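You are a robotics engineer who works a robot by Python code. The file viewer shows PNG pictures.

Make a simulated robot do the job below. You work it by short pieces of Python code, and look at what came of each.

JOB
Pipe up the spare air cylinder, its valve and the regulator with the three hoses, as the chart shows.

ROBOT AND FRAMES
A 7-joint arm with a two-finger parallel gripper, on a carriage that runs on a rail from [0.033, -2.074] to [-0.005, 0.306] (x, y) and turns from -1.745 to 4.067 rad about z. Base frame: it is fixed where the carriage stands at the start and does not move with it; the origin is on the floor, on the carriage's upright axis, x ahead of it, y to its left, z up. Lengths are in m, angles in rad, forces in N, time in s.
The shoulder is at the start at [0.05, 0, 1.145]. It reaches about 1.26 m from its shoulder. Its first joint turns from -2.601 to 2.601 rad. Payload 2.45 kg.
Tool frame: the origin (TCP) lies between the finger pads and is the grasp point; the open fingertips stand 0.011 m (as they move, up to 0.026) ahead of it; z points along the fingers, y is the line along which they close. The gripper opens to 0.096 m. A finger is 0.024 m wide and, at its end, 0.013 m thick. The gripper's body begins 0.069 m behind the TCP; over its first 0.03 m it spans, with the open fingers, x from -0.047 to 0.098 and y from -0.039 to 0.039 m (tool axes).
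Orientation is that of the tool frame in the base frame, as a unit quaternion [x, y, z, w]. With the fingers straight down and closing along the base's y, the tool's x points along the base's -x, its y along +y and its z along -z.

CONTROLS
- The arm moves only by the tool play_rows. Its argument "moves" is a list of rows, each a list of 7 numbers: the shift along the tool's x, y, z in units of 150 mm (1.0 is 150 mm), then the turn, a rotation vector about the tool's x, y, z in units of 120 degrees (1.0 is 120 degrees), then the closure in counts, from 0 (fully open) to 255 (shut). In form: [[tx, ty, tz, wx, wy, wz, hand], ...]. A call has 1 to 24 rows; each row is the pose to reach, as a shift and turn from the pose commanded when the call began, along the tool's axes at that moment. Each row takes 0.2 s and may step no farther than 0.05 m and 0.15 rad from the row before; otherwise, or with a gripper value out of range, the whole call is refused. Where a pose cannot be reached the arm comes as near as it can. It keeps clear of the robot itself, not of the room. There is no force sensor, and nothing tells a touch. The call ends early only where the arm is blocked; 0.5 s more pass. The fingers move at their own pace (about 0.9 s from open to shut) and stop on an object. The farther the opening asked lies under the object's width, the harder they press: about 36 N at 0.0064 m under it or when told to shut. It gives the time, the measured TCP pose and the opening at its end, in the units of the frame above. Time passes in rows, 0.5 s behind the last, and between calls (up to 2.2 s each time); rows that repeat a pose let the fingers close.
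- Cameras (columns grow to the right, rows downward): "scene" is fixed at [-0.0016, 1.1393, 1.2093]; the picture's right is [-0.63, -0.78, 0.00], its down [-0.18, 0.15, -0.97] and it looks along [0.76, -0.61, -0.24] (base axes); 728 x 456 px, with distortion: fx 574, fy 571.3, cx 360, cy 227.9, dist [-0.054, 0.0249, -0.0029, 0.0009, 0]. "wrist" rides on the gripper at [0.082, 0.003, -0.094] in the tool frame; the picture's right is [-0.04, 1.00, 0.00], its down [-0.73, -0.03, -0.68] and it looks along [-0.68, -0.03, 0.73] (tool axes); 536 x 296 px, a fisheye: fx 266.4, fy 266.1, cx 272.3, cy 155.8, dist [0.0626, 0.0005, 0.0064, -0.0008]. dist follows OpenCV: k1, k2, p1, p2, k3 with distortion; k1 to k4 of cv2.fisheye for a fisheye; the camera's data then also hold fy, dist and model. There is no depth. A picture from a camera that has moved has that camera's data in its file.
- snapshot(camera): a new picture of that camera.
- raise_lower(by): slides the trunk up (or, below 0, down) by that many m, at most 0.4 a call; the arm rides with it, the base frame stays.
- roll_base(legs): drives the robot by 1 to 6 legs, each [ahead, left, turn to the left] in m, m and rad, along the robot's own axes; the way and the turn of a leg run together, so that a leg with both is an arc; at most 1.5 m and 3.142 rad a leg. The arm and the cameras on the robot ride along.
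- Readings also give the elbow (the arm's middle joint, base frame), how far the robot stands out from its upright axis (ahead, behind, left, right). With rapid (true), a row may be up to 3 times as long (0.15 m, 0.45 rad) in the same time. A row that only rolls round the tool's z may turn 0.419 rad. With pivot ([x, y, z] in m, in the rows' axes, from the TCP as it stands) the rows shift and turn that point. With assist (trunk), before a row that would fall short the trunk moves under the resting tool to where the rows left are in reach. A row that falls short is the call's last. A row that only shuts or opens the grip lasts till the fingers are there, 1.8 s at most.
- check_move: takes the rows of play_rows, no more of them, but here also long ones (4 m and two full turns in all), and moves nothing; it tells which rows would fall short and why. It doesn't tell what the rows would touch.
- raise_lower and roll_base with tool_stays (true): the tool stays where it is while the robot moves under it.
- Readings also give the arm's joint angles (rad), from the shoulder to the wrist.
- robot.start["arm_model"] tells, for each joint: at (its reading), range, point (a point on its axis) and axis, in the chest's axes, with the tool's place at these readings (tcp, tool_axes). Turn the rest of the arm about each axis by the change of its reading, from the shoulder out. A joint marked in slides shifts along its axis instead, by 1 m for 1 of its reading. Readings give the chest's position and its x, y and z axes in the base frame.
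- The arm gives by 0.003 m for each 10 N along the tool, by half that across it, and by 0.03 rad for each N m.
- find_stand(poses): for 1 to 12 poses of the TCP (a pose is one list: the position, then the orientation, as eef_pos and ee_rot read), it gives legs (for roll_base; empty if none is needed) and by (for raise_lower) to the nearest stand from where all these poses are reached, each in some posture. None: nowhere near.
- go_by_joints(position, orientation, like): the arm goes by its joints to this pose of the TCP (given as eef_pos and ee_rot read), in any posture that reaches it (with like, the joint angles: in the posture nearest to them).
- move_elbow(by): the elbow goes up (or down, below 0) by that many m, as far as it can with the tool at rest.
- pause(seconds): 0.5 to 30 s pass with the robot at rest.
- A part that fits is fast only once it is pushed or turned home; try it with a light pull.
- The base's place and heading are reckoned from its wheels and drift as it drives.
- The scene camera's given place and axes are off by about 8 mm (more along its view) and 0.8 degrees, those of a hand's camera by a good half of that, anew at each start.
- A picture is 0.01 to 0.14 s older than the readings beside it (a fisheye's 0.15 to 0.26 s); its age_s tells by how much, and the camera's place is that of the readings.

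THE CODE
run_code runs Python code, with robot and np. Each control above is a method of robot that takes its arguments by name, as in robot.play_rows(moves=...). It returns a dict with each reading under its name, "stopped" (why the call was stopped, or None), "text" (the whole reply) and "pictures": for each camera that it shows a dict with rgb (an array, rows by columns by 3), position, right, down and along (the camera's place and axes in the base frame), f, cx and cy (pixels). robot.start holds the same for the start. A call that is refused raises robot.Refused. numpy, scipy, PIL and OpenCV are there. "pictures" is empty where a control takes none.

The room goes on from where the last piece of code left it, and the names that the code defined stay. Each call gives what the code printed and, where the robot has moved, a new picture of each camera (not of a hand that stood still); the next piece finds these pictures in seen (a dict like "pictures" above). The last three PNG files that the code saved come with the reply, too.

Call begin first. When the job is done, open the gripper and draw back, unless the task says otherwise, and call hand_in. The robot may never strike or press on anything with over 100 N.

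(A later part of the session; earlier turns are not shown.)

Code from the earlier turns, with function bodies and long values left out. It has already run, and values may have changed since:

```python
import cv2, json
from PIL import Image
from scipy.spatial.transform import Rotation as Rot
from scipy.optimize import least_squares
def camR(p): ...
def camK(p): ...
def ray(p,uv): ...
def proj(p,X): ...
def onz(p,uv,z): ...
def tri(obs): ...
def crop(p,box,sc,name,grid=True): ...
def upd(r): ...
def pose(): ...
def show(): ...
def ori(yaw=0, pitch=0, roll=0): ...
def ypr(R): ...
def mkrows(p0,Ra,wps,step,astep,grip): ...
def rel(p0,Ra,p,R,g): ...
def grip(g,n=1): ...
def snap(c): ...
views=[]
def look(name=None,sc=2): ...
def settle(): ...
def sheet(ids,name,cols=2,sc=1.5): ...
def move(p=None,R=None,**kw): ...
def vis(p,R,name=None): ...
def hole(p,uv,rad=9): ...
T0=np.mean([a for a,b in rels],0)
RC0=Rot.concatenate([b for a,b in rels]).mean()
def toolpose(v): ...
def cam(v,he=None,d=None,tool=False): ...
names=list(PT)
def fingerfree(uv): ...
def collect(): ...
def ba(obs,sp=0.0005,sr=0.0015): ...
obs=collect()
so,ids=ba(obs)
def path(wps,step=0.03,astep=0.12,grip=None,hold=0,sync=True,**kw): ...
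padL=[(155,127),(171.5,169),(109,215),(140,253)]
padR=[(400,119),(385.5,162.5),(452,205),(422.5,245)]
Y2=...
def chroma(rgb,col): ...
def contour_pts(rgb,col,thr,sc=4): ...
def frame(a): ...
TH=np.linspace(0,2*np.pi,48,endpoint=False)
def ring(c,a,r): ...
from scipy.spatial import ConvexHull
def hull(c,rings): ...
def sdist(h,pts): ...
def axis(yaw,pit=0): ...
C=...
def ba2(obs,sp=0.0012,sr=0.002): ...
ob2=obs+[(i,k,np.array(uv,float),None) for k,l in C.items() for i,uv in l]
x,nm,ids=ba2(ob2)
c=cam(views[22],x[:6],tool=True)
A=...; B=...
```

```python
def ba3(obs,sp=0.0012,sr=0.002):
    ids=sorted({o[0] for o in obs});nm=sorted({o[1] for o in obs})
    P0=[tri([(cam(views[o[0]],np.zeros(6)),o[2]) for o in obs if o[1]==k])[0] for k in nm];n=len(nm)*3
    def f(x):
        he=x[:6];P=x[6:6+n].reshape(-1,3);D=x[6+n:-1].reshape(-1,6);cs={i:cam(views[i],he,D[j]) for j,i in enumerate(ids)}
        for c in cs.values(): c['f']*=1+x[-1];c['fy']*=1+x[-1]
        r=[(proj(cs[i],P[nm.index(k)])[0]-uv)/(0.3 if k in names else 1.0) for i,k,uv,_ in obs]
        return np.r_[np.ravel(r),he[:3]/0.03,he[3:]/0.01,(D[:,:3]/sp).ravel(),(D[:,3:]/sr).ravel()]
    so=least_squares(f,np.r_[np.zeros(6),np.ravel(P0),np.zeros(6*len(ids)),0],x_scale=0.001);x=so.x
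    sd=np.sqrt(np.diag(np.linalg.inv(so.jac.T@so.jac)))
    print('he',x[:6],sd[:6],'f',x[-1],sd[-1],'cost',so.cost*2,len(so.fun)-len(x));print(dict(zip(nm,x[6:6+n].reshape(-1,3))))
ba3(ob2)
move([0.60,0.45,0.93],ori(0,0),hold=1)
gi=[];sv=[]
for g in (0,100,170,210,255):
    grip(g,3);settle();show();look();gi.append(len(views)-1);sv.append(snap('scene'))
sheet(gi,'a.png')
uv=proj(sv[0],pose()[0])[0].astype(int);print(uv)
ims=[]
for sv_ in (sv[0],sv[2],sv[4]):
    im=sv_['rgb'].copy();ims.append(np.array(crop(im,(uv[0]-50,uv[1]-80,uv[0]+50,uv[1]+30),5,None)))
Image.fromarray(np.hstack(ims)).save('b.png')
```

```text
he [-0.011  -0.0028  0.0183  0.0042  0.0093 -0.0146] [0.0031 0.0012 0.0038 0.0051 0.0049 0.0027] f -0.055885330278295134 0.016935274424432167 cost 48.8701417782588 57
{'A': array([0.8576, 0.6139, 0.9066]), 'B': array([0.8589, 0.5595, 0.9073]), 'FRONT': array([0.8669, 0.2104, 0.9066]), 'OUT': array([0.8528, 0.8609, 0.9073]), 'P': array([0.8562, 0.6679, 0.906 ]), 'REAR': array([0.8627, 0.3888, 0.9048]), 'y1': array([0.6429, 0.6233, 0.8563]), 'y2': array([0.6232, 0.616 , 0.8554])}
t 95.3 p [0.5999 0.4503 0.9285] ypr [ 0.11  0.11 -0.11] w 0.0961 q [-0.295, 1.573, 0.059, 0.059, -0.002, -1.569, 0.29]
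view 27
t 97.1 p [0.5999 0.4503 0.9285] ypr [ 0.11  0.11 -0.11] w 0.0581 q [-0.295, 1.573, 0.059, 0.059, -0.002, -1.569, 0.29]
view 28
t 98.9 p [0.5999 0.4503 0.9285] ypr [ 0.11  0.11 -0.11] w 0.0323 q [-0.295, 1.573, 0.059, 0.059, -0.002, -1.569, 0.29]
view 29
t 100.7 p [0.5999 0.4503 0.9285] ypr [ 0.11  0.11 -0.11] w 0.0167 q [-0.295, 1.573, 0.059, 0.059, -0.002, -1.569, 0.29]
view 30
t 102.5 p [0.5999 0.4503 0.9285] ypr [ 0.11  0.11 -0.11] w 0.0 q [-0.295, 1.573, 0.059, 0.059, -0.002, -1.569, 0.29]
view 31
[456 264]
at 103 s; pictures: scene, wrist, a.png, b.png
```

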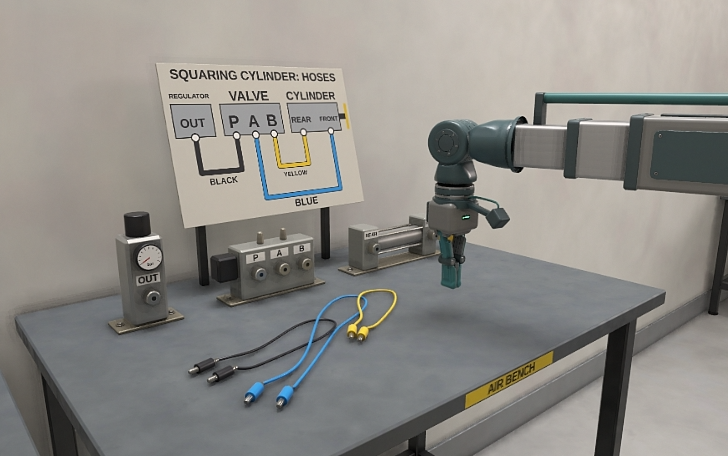

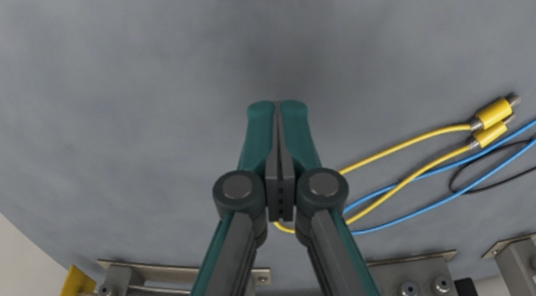

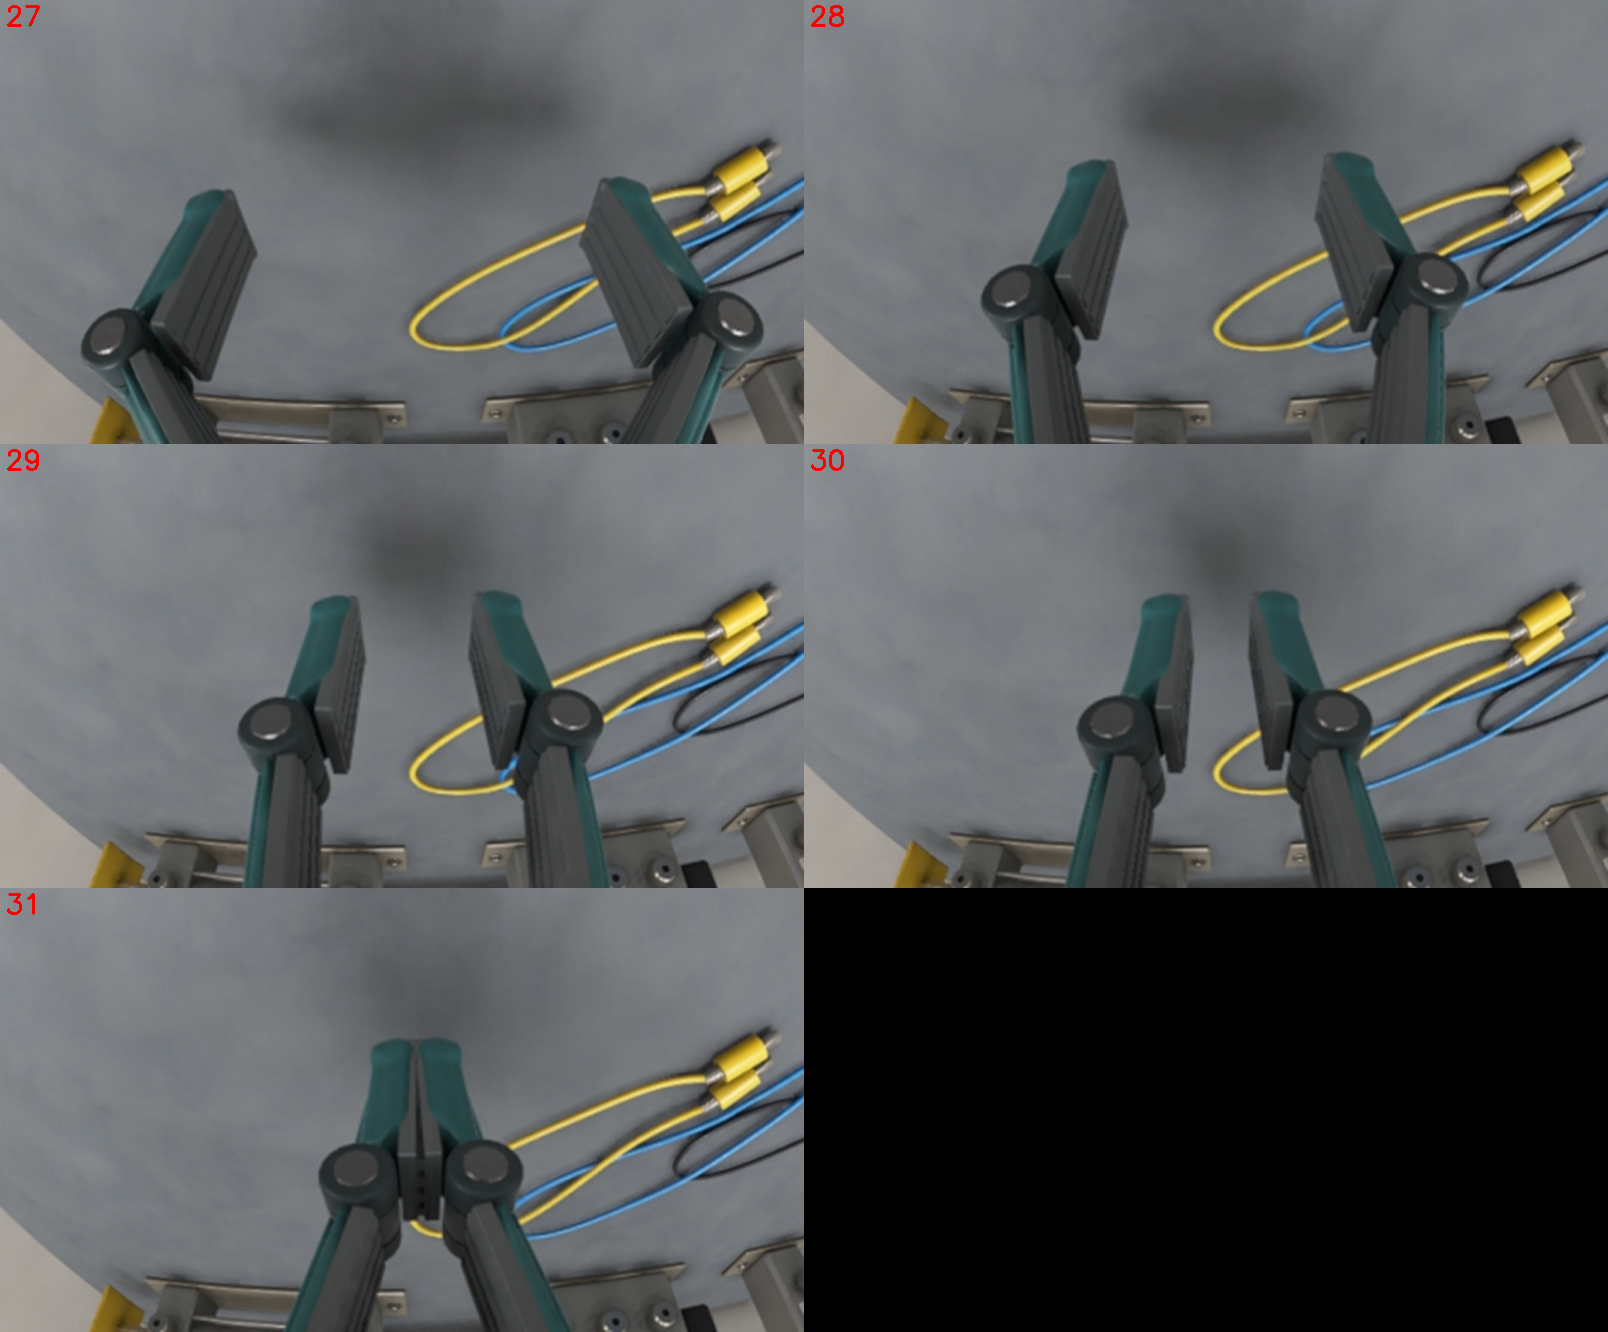

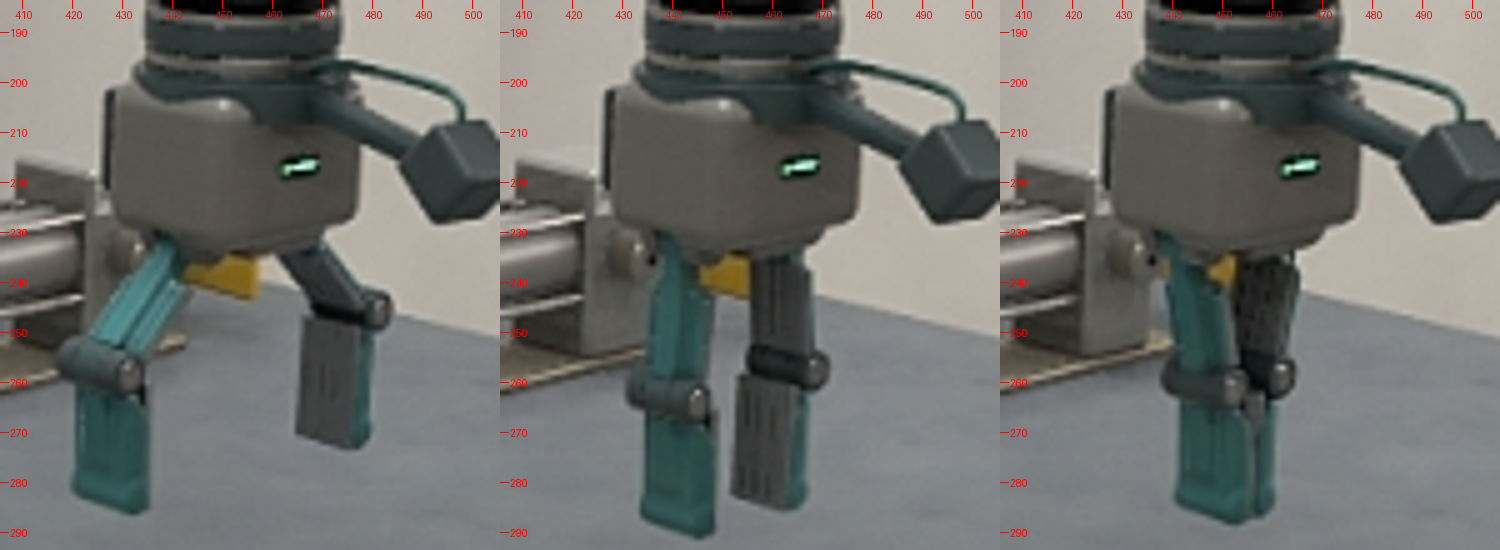

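```python
grip(0,1)
cal=[]
def vcam(pc,R):
    move(np.array(pc)-R.apply(T0),R,hold=1);settle();look();cal.append(len(views)-1)
move([0.62,0.50,1.02],ori(0,30))
for pc,a in [((0.60,0.55,1.08),(0,40,0)),((0.60,0.55,1.08),(25,40,0)),((0.60,0.55,1.08),(-25,40,0)),((0.60,0.55,1.08),(0,60,0)),((0.60,0.55,1.08),(0,25,0)),((0.60,0.55,1.08),(0,45,25)),((0.60,0.55,1.08),(0,45,-25)),
             ((0.60,0.70,1.08),(-15,45,0)),((0.60,0.40,1.08),(15,45,0)),((0.66,0.55,1.0),(0,50,0)),((0.66,0.55,1.15),(0,30,0)),((0.52,0.55,1.1),(0,40,0))]:
    vcam(pc,ori(*a))
sheet(cal,'a.png',3,1)
ims=[np.array(crop(views[i],(200,85,360,235),5,None)) for i in (29,30,31,28)]
Image.fromarray(np.vstack([np.hstack(ims[:2]),np.hstack(ims[2:])])).save('b.png')
```

```text
view 32
view 33
view 34
view 35
view 36
view 37
view 38
view 39
view 40
view 41
view 42
view 43
at 133 s; pictures: scene, wrist, a.png, b.png
```

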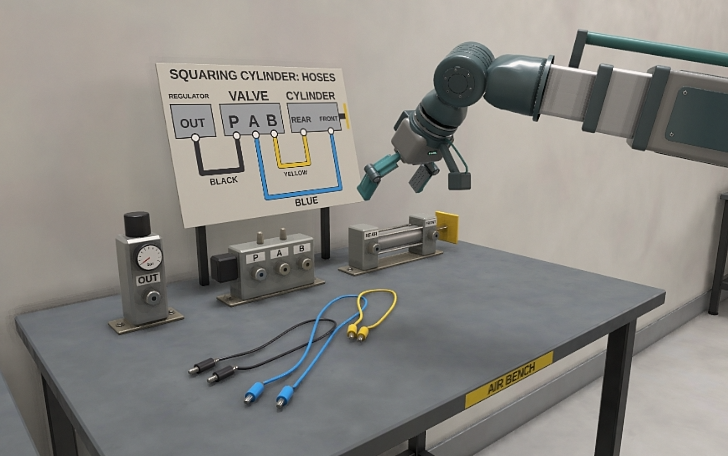

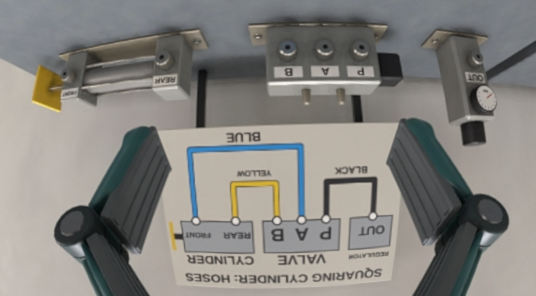

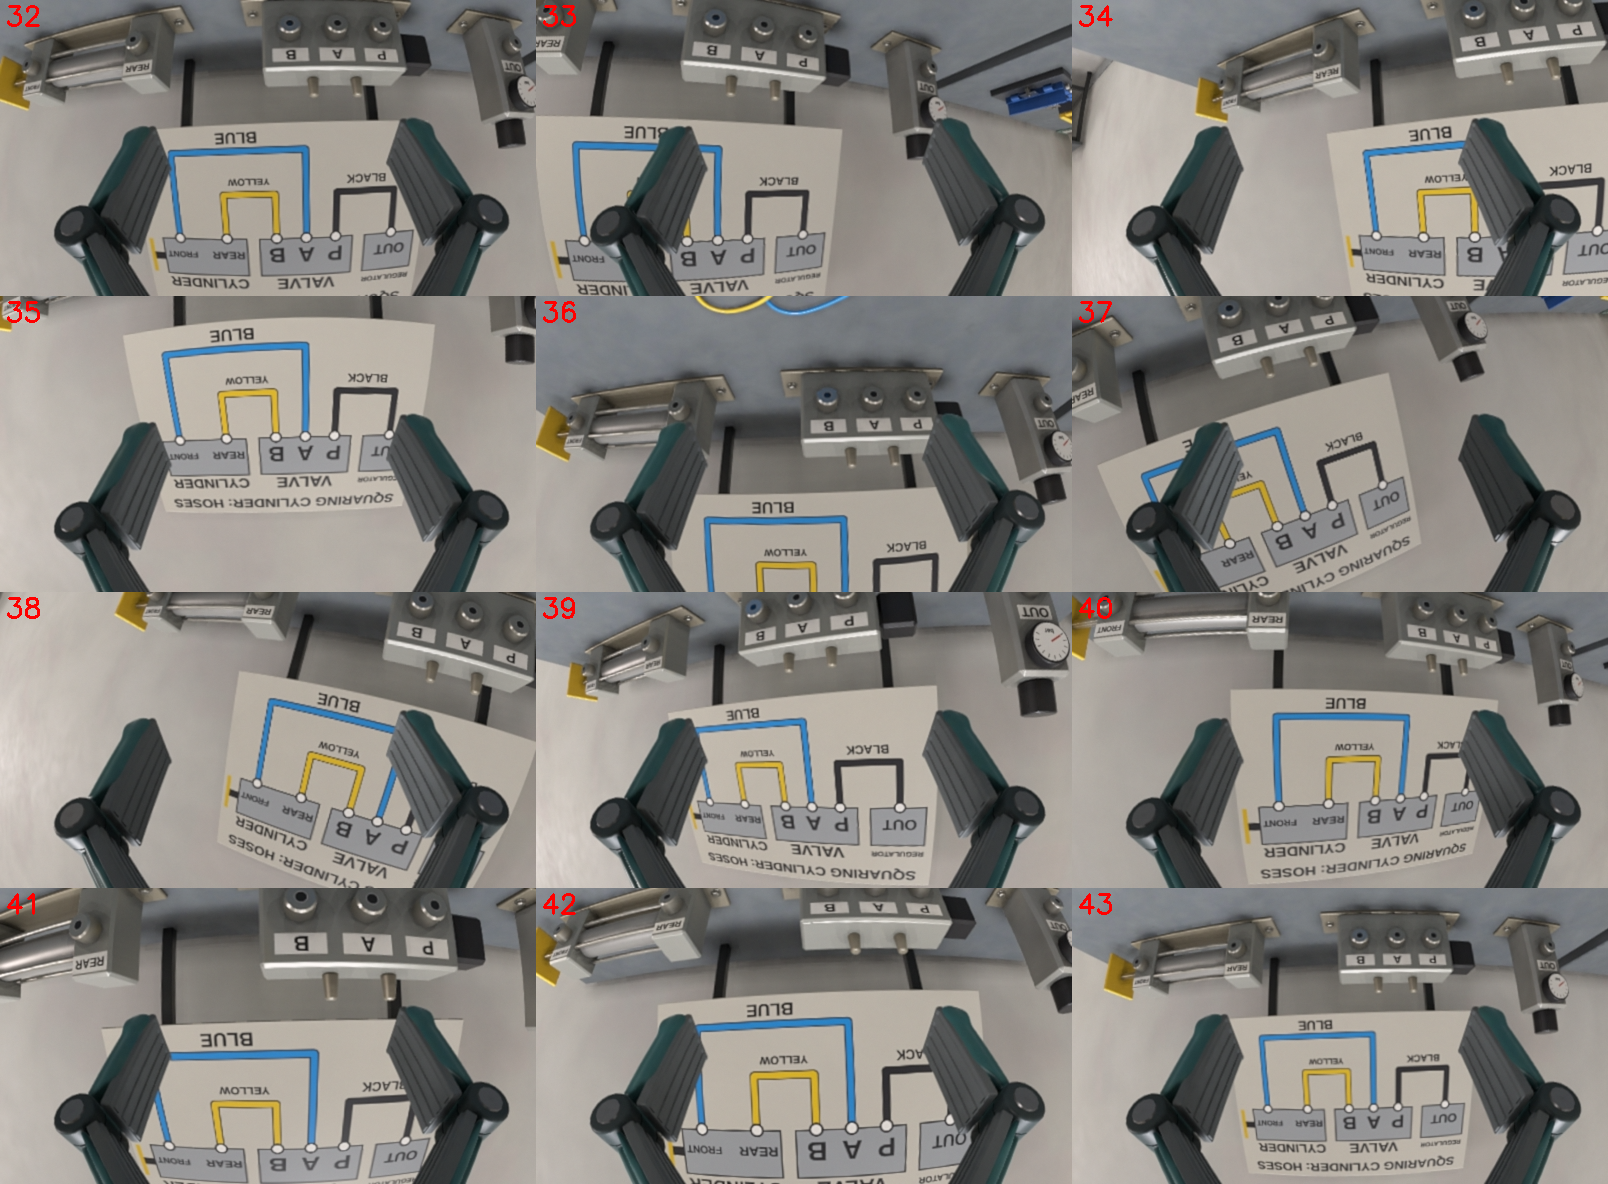

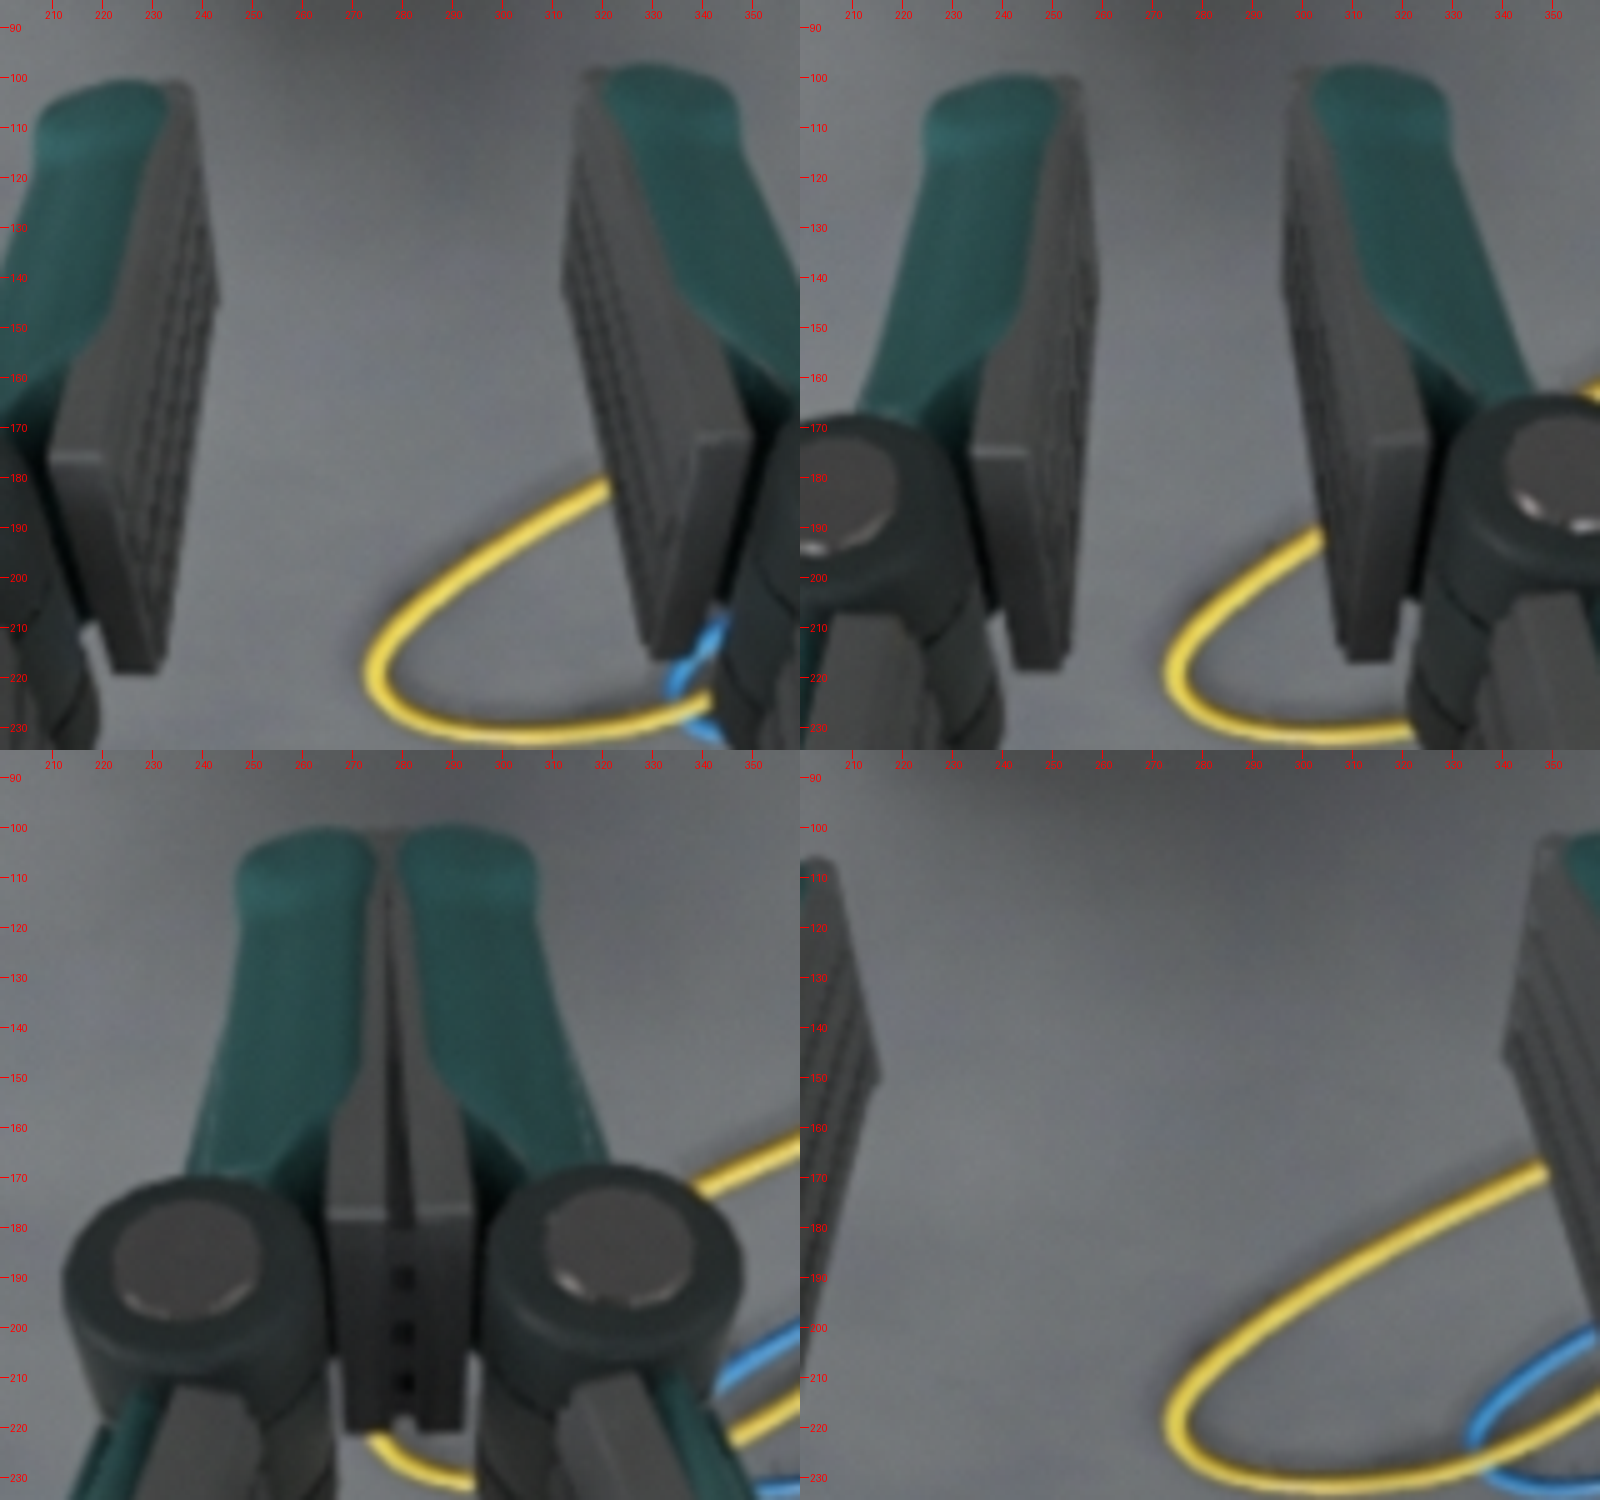

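```python
from scipy.sparse import lil_matrix
mask=np.full((296,536),255,np.uint8)
cv2.fillPoly(mask,[np.array([(118,118),(162,118),(178,170),(147,255),(158,296),(78,296),(46,235),(56,202),(85,196)]),np.array([(394,110),(437,113),(482,186),(516,203),(512,242),(474,296),(405,296),(414,245),(379,165)])],0)
mask=cv2.erode(mask,np.ones((9,9),np.uint8))
sift=cv2.SIFT_create(contrastThreshold=0.025,enable_precise_upscale=True)
def feats(v):
    if '_kp' not in v:
        g=cv2.cvtColor(v['rgb'],cv2.COLOR_RGB2GRAY);kp,de=sift.detectAndCompute(g,mask)
        k=[i for i,a in enumerate(kp) if a.size<12];v['_kp']=np.array([kp[i].pt for i in k]);v['_de']=de[k]
    return v['_kp'],v['_de']
def rays(c,uv):
    n=cv2.fisheye.undistortPoints(np.array(uv,float).reshape(-1,1,2),camK(c),np.array(c['dist'],float).reshape(4,1)).reshape(-1,2)
    d=np.c_[n,np.ones(len(n))]@camR(c).T;return d/np.linalg.norm(d,axis=1,keepdims=True)
he0=np.array([-0.003,-0.0027,0.009,0.002,0.007,-0.0138])
use=list(range(0,27))+cal
par={}
def find(a):
    while par.setdefault(a,a)!=a: a=par[a]
    return a
bf=cv2.BFMatcher()
for ai,i in enumerate(use):
    ki,di=feats(views[i]);ci=cam(views[i],he0);ri=rays(ci,ki)
    for j in use[ai+1:]:
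        kj,dj=feats(views[j]);cj=cam(views[j],he0);rj=rays(cj,kj)
        for m,n in bf.knnMatch(di,dj,k=2):
            if m.distance<0.75*n.distance and m.distance<250:
                a,b=ri[m.queryIdx],rj[m.trainIdx];t=cj['position']-ci['position']
                ok=False
                for dd in np.geomspace(0.1,0.8,60):
                    q=a*dd-t;q/=np.linalg.norm(q)
                    if q@b>np.cos(0.03): ok=True;break
                if ok: par[find((i,tuple(ki[m.queryIdx].round(2))))]=find((j,tuple(kj[m.trainIdx].round(2))))
tr={}
for a in list(par): tr.setdefault(find(a),[]).append(a)
tracks=[]
for t in tr.values():
    if len(t)<3 or len({a[0] for a in t})<len(t): continue
    cs=[cam(views[a[0]],he0) for a in t]
    if np.ptp([c['position'] for c in cs],axis=0).max()<0.04: continue
    X,e=tri([(c,np.array(a[1])) for c,a in zip(cs,t)])
    if np.abs(e).max()<5 and 0.4<X[0]<1.2: tracks.append((X,t))
print(len(tracks),sum(len(t) for X,t in tracks))
from collections import Counter;print(sorted(Counter(a[0] for X,t in tracks for a in t).items()))
```

```text
371 1744
[(0, 5), (1, 14), (2, 10), (3, 7), (4, 6), (5, 6), (6, 17), (7, 18), (8, 10), (9, 8), (10, 7), (11, 7), (12, 20), (13, 16), (14, 12), (15, 18), (16, 6), (17, 16), (18, 12), (19, 16), (20, 13), (21, 4), (22, 3), (24, 1), (26, 5), (32, 152), (33, 94), (34, 93), (35, 163), (36, 46), (37, 128), (38, 149), (39, 159), (40, 178), (41, 60), (42, 68), (43, 197)]
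at 133 s; pictures: none, as the robot has not moved
```

```python
def fish(c,f,fy,cx,cy,k):
    r=np.hypot(c[:,0],c[:,1]); th=np.arctan2(r,c[:,2]);td=th*(1+k[0]*th**2+k[1]*th**4+k[2]*th**6+k[3]*th**8); s=td/np.maximum(r,1e-12)
    return np.c_[f*c[:,0]*s+cx,fy*c[:,1]*s+cy]
def bigba(tracks,extra,free,sp=0.0012,sr=0.002):
    P0=[X for X,t in tracks];O=[(a[0],j,a[1],0.35) for j,(X,t) in enumerate(tracks) for a in t]
    nm=sorted({o[1] for o in extra});n0=len(P0)
    for k in nm:
        l=[o for o in extra if o[1]==k];P0.append(tri([(cam(views[o[0]],he0),o[2]) for o in l])[0]);O+=[(o[0],len(P0)-1,o[2],0.25 if k in names else 1.0) for o in l]
    ids=sorted({o[0] for o in O});vi=np.array([ids.index(o[0]) for o in O]);pi=np.array([o[1] for o in O]);uv=np.array([o[2] for o in O],float);sg=np.array([o[3] for o in O])[:,None]
    TP=np.array([toolpose(views[i])[0] for i in ids]);TR=Rot.concatenate([toolpose(views[i])[1] for i in ids]);nv=len(ids);v=views[0];W=np.ones(len(O))
    def un(x): return x[:6],x[6:11],x[11:11+6*nv].reshape(-1,6),x[11+6*nv:].reshape(-1,3)
    def rp(x):
        he,I,D,P=un(x);R=Rot.from_rotvec(D[:,3:])*TR;pc=TP+D[:,:3]+R.apply(T0+he[:3]);Rc=R*RC0*Rot.from_rotvec(he[3:])
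        c=Rc[vi].inv().apply(P[pi]-pc[vi]);k=v['dist']+np.array([I[4],0,0,0])
        return (fish(c,v['f']*(1+I[0]),v['fy']*(1+I[1]),v['cx']+I[2]*266,v['cy']+I[3]*266,k)-uv)/sg
    def f(x):
        he,I,D,P=un(x);return np.r_[(rp(x)*W[:,None]).ravel(),he[:3]/0.03,he[3:]/0.015,I/(0.05 if free else 1e-5),(D/np.array([sp]*3+[sr]*3)).ravel()]
    x=np.r_[he0,np.zeros(5+6*nv),np.ravel(P0)];m=len(f(x));S=lil_matrix((m,len(x)),dtype=int)
    for q in range(len(O)):
        S[2*q:2*q+2,:11]=1;S[2*q:2*q+2,11+6*vi[q]:17+6*vi[q]]=1;a=11+6*nv+3*pi[q];S[2*q:2*q+2,a:a+3]=1
    for q in range(11+6*nv): S[2*len(O)+q,q]=1
    from scipy.optimize._numdiff import approx_derivative,group_columns
    S=S.tocsr();g=group_columns(S)
    for it in range(14):
        if it>1: W=1/np.sqrt(1+(rp(x)**2).sum(1)/4)
        J=approx_derivative(f,x,method='2-point',abs_step=1e-7,sparsity=(S,g));H=(J.T@J).toarray();x=x-np.linalg.solve(H+np.eye(len(x))*1e2,J.T@f(x))
    sd=np.sqrt(np.diag(np.linalg.inv(H)));he,I,D,P=un(x)
    print('he',he,sd[:6],'\nI',I,sd[6:11],'cost',(f(x)**2).sum(),m-len(x),'med px',np.median(np.linalg.norm(rp(x)*sg,axis=1)),'D',D.std(0)*1000)
    print(dict(zip(nm,P[n0:])));return he,I,dict(zip(ids,D)),P,dict(zip(nm,P[n0:]))
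rA=bigba(tracks,ob2,False);rB=bigba(tracks,ob2,True)
```

```text
he [-0.0124 -0.0037  0.021   0.0005  0.0101  0.0003] [0.0006 0.0005 0.0007 0.0014 0.0012 0.0009] 
I [-0.  0.  0.  0. -0.] [0. 0. 0. 0. 0.] cost 855.5788198044141 2433 med px 0.15803722602253173 D [0.5224 0.4614 0.5212 0.6533 0.7076 0.8929]
{'A': array([0.8557, 0.6142, 0.9047]), 'B': array([0.8565, 0.564 , 0.9047]), 'FRONT': array([0.8626, 0.2092, 0.9041]), 'OUT': array([0.8512, 0.859 , 0.9048]), 'P': array([0.8551, 0.6643, 0.9046]), 'REAR': array([0.8596, 0.3888, 0.9045]), 'y1': array([0.6428, 0.625 , 0.8572]), 'y2': array([0.6245, 0.6184, 0.8565])}
he [-0.0121 -0.0035  0.0203 -0.0007  0.0124  0.0003] [0.0008 0.0006 0.0008 0.0022 0.0027 0.0009] 
I [ 0.0024  0.0027  0.0035  0.0013 -0.0013] [0.0015 0.0016 0.0036 0.0026 0.0007] cost 852.1977765508765 2433 med px 0.15739806039921067 D [0.5435 0.4444 0.5237 0.6699 0.7005 0.9406]
{'A': array([0.8557, 0.6141, 0.905 ]), 'B': array([0.8565, 0.5639, 0.905 ]), 'FRONT': array([0.8624, 0.2092, 0.9045]), 'OUT': array([0.8512, 0.859 , 0.9052]), 'P': array([0.8551, 0.6642, 0.9049]), 'REAR': array([0.8596, 0.3888, 0.9049]), 'y1': array([0.6428, 0.6249, 0.8576]), 'y2': array([0.6245, 0.6183, 0.8569])}
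at 133 s; pictures: none, as the robot has not moved
```

```python
HE=rA[0].copy();DV=rA[2];PT={k:rA[4][k] for k in names}
def camr(i): return cam(views[i],HE,DV.get(i))
c=cam(views[22],HE,tool=True);print(c['position'])
for a,b in zip(padL,padR):
    o,d=ray(c,a);A=o+d*(-0.048-o[1])/d[1];o,d=ray(c,b);B=o+d*(0.048-o[1])/d[1];print(A*1000,B*1000,(A+B)*500)
def body(cn,a,r,L): return [ring(cn-a*L/2,a,r),ring(cn+a*L/2,a,r)]
vs=[21,22,23,24,25,26]
CP={i:contour_pts(views[i]['rgb'],'y',62) for i in vs}
x=np.r_[rA[4]['y1'],np.radians(137),0,rA[4]['y2'],np.radians(128),0,0.009,0.032,np.zeros(3*len(vs))]
def hs(x):
    out={}
    for j,i in enumerate(vs):
        c=camr(i);c['position']=c['position']+x[12+3*j:15+3*j]
        out[i]=[hull(c,body(x[5*k:5*k+3],axis(*x[5*k+3:5*k+5]),x[10],x[11])) for k in (0,1)]
    return out
for gate in (6,4,2,1.5):
    H=hs(x);sel={i:[CP[i][(np.abs(sdist(H[i][k],CP[i]))<gate)&(sdist(H[i][1-k],CP[i])>2)] for k in (0,1)] for i in vs}
    def f(x):
        H=hs(x);return np.r_[np.concatenate([sdist(H[i][k],sel[i][k]) for i in vs for k in (0,1)])*0.5,x[12:]/0.001]
    so=least_squares(f,x,loss='soft_l1',f_scale=0.5,x_scale=0.001);x=so.x
print(x[:12],np.degrees(x[[3,4,8,9]]),x[12:].reshape(-1,3)*1000,np.std(so.fun))
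from PIL import ImageDraw
def draw(c,polys,box,sc,name=None,pts=(),closed=True):
    im=crop(c,box,sc,None);d=ImageDraw.Draw(im)
    for P in polys:
        Q=[((u-box[0]+.5)*sc,(v-box[1]+.5)*sc) for u,v in P];d.line(Q+Q[:1],fill=(255,0,0))
    for u,v in pts:
        U,V=(u-box[0]+.5)*sc,(v-box[1]+.5)*sc;d.line([U-5,V,U+5,V],fill=(0,255,0));d.line([U,V-5,U,V+5],fill=(0,255,0))
    if name: im.save(name)
    return im
H=hs(x);YF=x.copy()
c=camr(24);c['position']=c['position']+x[12+9:12+12];a=axis(*x[8:10])
draw(c,[h.points[h.vertices] for h in H[24]],(200,65,335,155),9,'a.png',proj(c,[x[5:8]+a*t for t in np.arange(-0.03,0.0351,0.005)]))
```

```text
[ 0.0697 -0.0007 -0.0718]
[ 12.5604 -48.       8.7671] [12.8085 48.      8.7705] [12.6845  0.      8.7688]
[-11.0941 -48.       8.924 ] [-11.0928  48.       8.9961] [-11.0934   0.       8.9601]
[ 14.2763 -48.     -34.2596] [ 14.2256  48.     -34.2439] [ 14.2509   0.     -34.2518]
[ -8.2067 -48.     -34.2557] [ -8.2904  48.     -34.2416] [ -8.2485   0.     -34.2486]
[ 0.6459  0.6223  0.8575  2.4118 -0.0083  0.6271  0.6153  0.8576  2.2513 -0.0096 -0.0066  0.0332] [138.1855  -0.478  128.9926  -0.5474] [[-0.1755  0.0583  0.5061]
 [ 0.1102  0.0824 -0.0002]
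 [ 0.0621 -0.2072  0.1311]
 [ 0.6278  0.2736 -0.3921]
 [-0.9789 -0.7615 -0.483 ]
 [ 0.0509  0.2591  0.1852]] 0.20906118809057314
at 133 s; pictures: a.png
```

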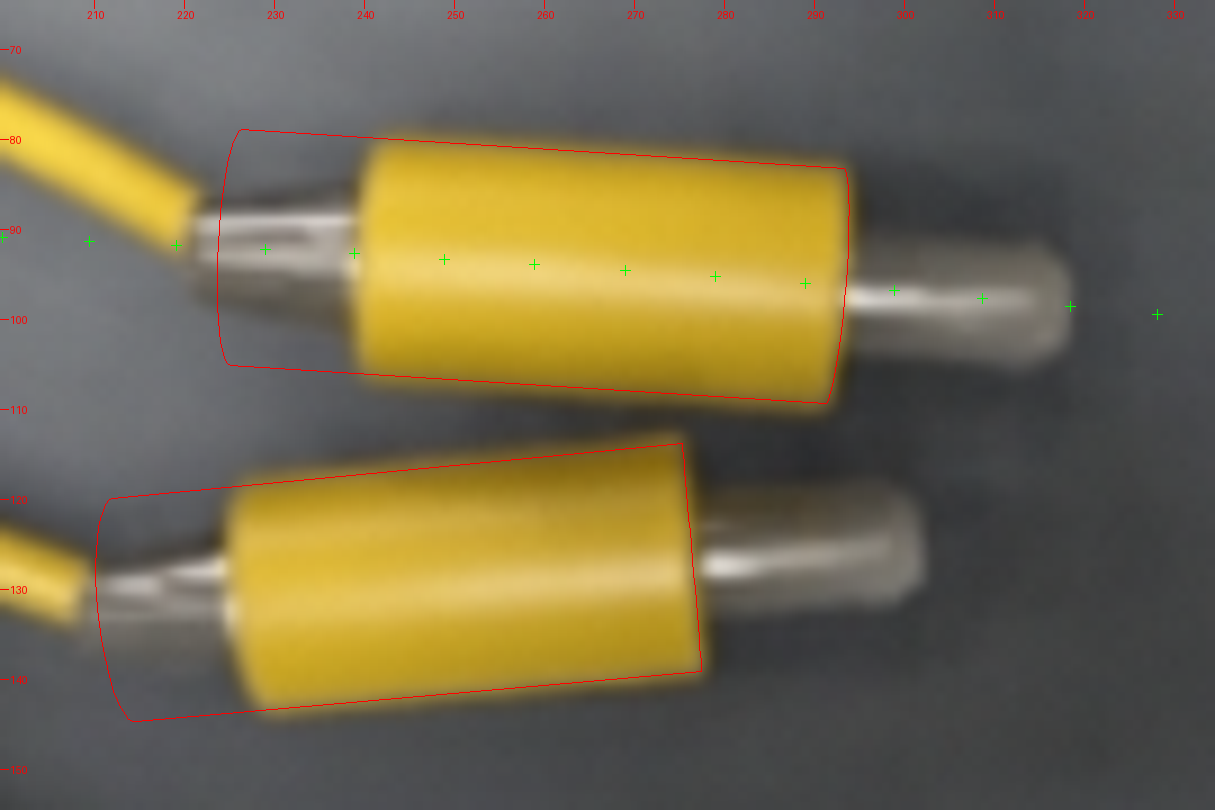

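```python
x=YF.copy();x[10]=0.007;x[11]=0.026
for k in (0,1): x[5*k:5*k+3]+=axis(*x[5*k+3:5*k+5])*0.0036
CP={i:contour_pts(views[i]['rgb'],'y',50) for i in vs}
for gate in (3,2,1.5):
    H=hs(x);sel={i:[CP[i][(np.abs(sdist(H[i][k],CP[i]))<gate)&(sdist(H[i][1-k],CP[i])>2)] for k in (0,1)] for i in vs}
    so=least_squares(f,x,loss='soft_l1',f_scale=0.5,x_scale=0.001);x=so.x
print(x[:12],np.degrees(x[[3,4,8,9]]),x[12:].reshape(-1,3)*1000,np.std(so.fun))
H=hs(x);YF=x.copy()
def plug(cn,a,r=0.007,L=0.026,rs=0.0035,Ls=0.013):
    return [body(cn,a,r,L),[ring(cn+a*L/2,a,rs),ring(cn+a*(L/2+Ls-0.0015),a,rs),ring(cn+a*(L/2+Ls),a,rs-0.0012)]]
ims=[]
for j,i,box in((3,24,(200,65,335,155)),(1,22,(230,35,365,160))):
    c=camr(i);c['position']=c['position']+x[12+3*j:15+3*j]
    ims.append(np.array(draw(c,[(lambda h:h.points[h.vertices])(hull(c,b)) for k in (0,1) for b in plug(x[5*k:5*k+3],axis(*x[5*k+3:5*k+5]))],box,7)))
Image.fromarray(np.vstack(ims)).save('a.png')
print([hole(views[i],uv)[1]*np.linalg.norm(PT[k]-camr(i)['position'])/266 for i,k,uv,_ in obs if k=='A'])
```

```text
[ 0.6427  0.6251  0.8572  2.4154  0.0012  0.6245  0.6185  0.8574  2.2542 -0.0054  0.0068  0.0255] [138.3926   0.0695 129.1563  -0.3122] [[-0.142   0.0328  0.4959]
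 [ 0.0235  0.1332 -0.0232]
 [ 0.1197 -0.0026 -0.1326]
 [ 0.5135  0.6268 -1.4024]
 [-0.9563 -1.0933 -0.0749]
 [ 0.0827 -0.0968  0.4747]] 0.18771061284025714
[array([0.0062, 0.0071]), array([0.0071, 0.0075]), array([0.006 , 0.0072]), array([0.0058, 0.0073]), array([0.0051, 0.0074]), array([0.0104, 0.0152])]
at 133 s; pictures: a.png
```

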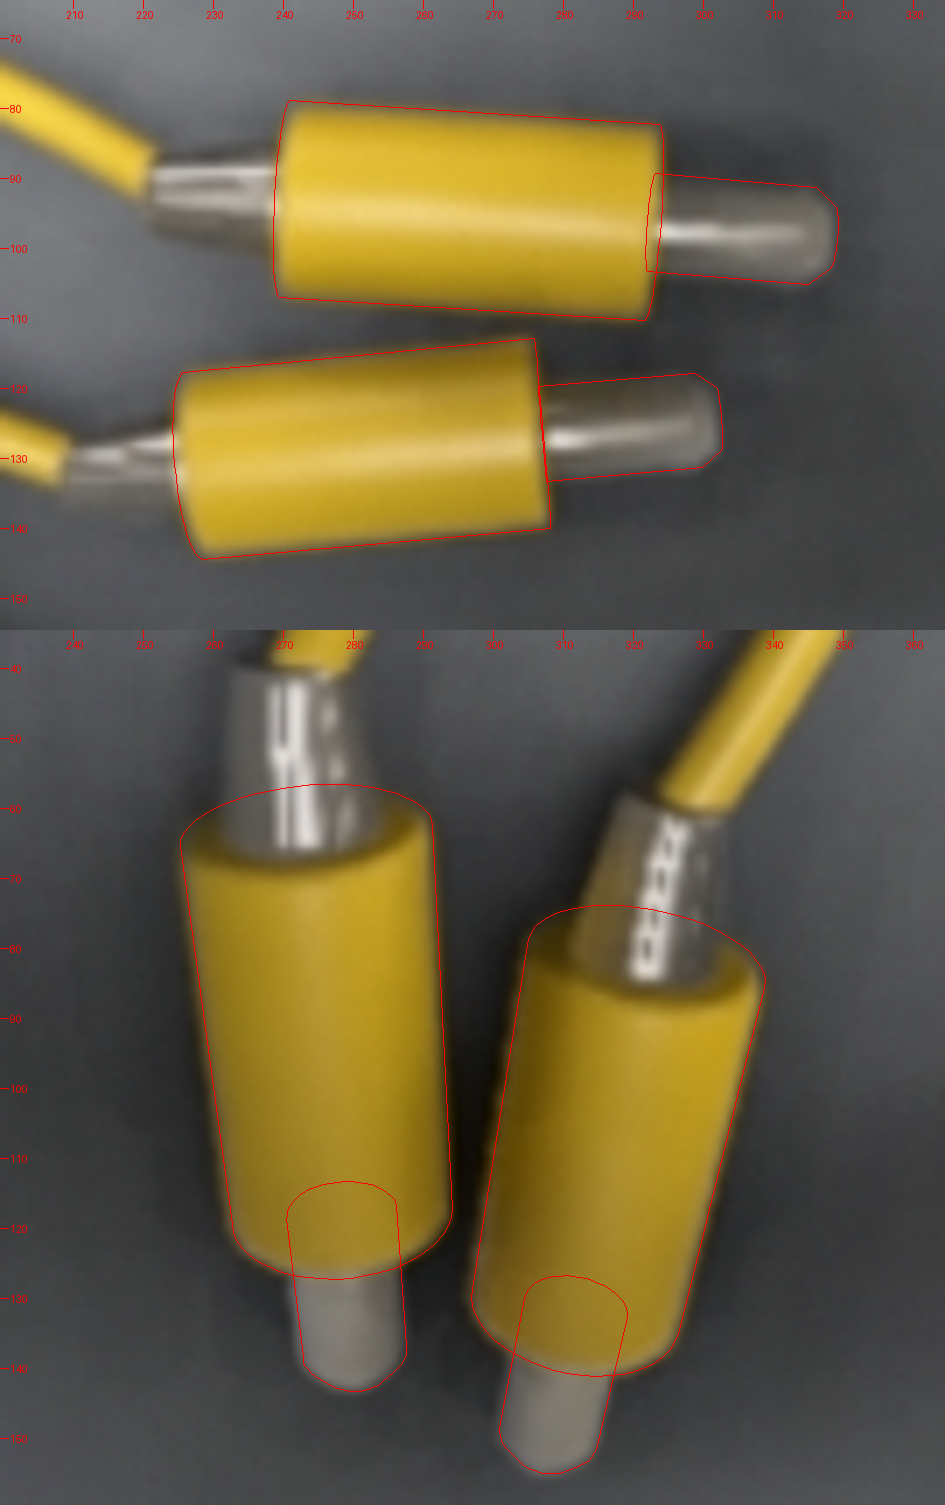

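```python
ZT=0.8503
def topmap(cs,x0,x1,y0,y1,res=0.0005,z=None,name=None,polys=(),msk=None,tick=0.02):
    z=ZT+0.004 if z is None else z
    xs=np.arange(x1,x0,-res);ys=np.arange(y1,y0,-res);X,Y=np.meshgrid(xs,ys,indexing='ij');P=np.c_[X.ravel(),Y.ravel(),np.full(X.size,z)]
    out=np.zeros(X.shape+(3,),np.uint8)
    for c in cs:
        uv=proj(c,P).reshape(X.shape+(2,)).astype(np.float32);im=cv2.remap(c['rgb'],uv[...,0],uv[...,1],cv2.INTER_CUBIC)
        m=cv2.remap((mask if msk is None else msk) if c['model']=='fisheye' else np.full(c['rgb'].shape[:2],255,np.uint8),uv[...,0],uv[...,1],cv2.INTER_NEAREST)>0;out[m]=im[m]
    im=Image.fromarray(out);d=ImageDraw.Draw(im)
    for t in np.arange(np.ceil(x0/tick)*tick,x1,tick): r=(x1-t)/res;d.line([0,r,8,r],fill='red');d.text((10,r-5),'%.2f'%t,fill='red')
    for t in np.arange(np.ceil(y0/tick)*tick,y1,tick): r=(y1-t)/res;d.line([r,0,r,8],fill='red');d.text((r-10,10),'%.2f'%t,fill='red')
    for Q in polys:
        Q=[((y1-q[1])/res,(x1-q[0])/res) for q in Q];d.line(Q+Q[:1],fill=(0,255,0))
    if name: im.save(name)
    return im
def foot(p,yaw,w):
    f=axis(np.radians(yaw));l=axis(np.radians(yaw+90));p=np.array([p[0],p[1],0.])
    return [[p+f*a+l*s*b for a,b in((.012,w/2),(.012,w/2+.013),(-.012,w/2+.013),(-.012,w/2))] for s in(1,-1)]
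topmap([camr(0),camr(24),camr(21)],0.56,0.78,0.44,0.70,0.00025,name='a.png',polys=foot((0.639,0.573),110,0.022))
```

```text
at 133 s; pictures: a.png
```

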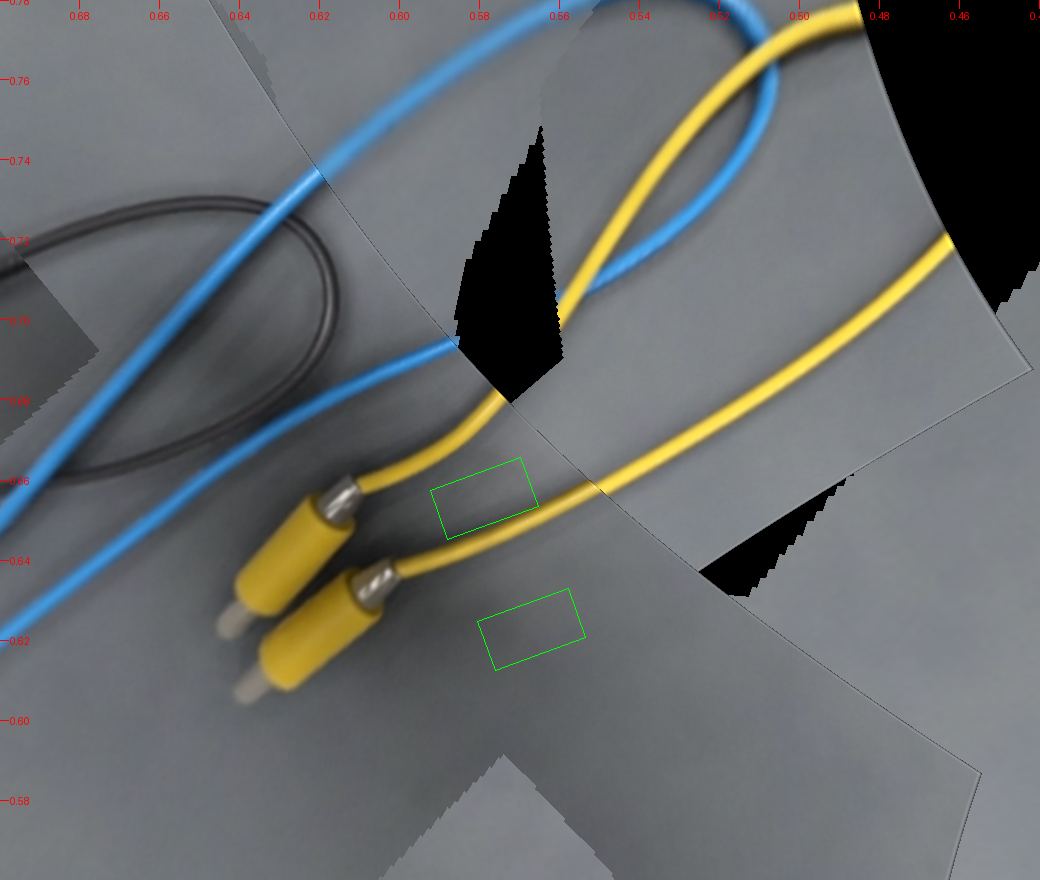

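```python
def W(w): return int(round(255-w/0.0961*255))
def goto(p,R,tol=0.0012,n=3,**kw):
    move(p,R,hold=1,**kw)
    for i in range(n):
        if np.linalg.norm(pose()[0]-p)<tol and (pose()[1].inv()*R).magnitude()<0.008: break
        move(p,R,hold=1)
path([([0.62,0.55,1.0],ori(0,0)),([0.6425,0.573,0.93],ori(110,0))],grip=W(0.022))
goto([0.6425,0.573,0.895],ori(110,0));settle();show();v=look()
c=cam(v)
draw(c,[proj(c,np.array(Q)+[0,0,ZT+0.003]) for Q in foot(pose()[0],110,0.022)],(150,0,420,220),4,'a.png')
```

```text
t 140.2 p [0.6431 0.5724 0.8956] ypr [109.95   0.04  -0.25] w 0.0219 q [-0.454, 1.522, 0.101, 0.101, 0.0, -1.517, -1.466]
view 44
at 140 s; pictures: scene, wrist, a.png
```

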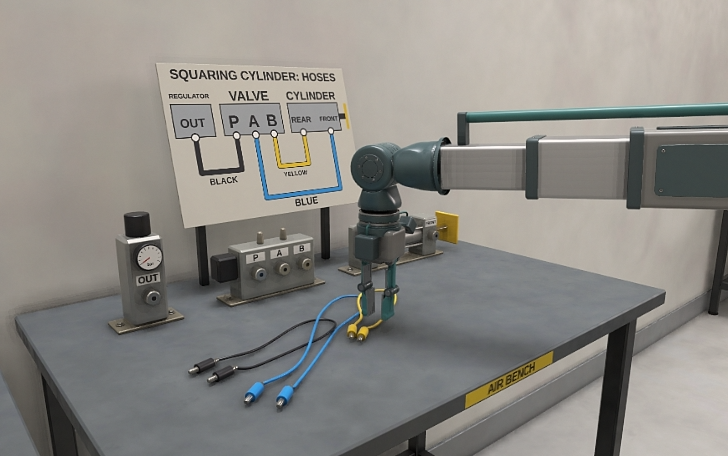

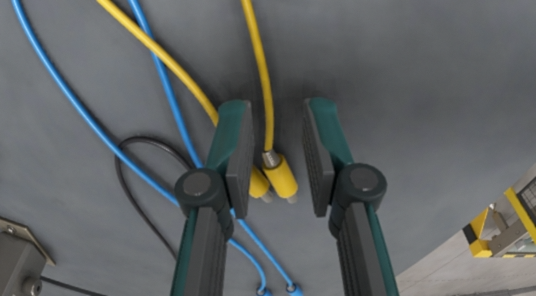

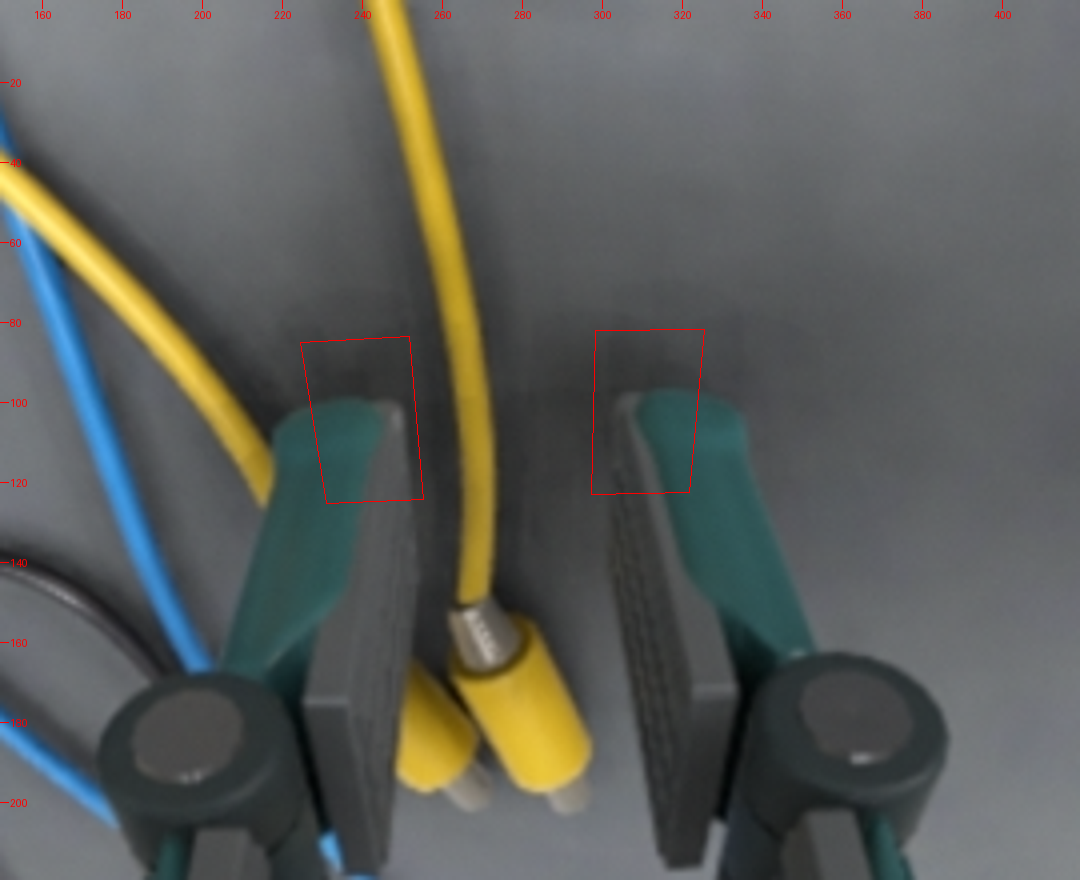

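```python
goto([0.6445,0.574,0.8775],ori(110,0),step=0.01);show()
grip(W(0.002),2);settle();show();look('a.png',2)
move([0.6445,0.574,0.883],step=0.01)
move([0.575,0.565,0.883],ori(100,0),step=0.012,hold=1);show();look('b.png',2)
```

```text
t 143.0 p [0.6428 0.575  0.8777] ypr [109.95  -0.25  -0.04] w 0.0219 q [-0.457, 1.496, 0.103, 0.103, -0.003, -1.496, -1.464]
t 145.7 p [0.6426 0.575  0.878 ] ypr [109.95  -0.25  -0.04] w 0.0035 q [-0.457, 1.496, 0.103, 0.103, -0.003, -1.496, -1.464]
view 45
t 147.9 p [0.5747 0.564  0.8851] ypr [100.14   0.07  -0.09] w 0.0035 q [-0.49, 1.497, 0.07, 0.07, 0.002, -1.497, -1.258]
view 46
at 148 s; pictures: scene, wrist, a.png, b.png
```

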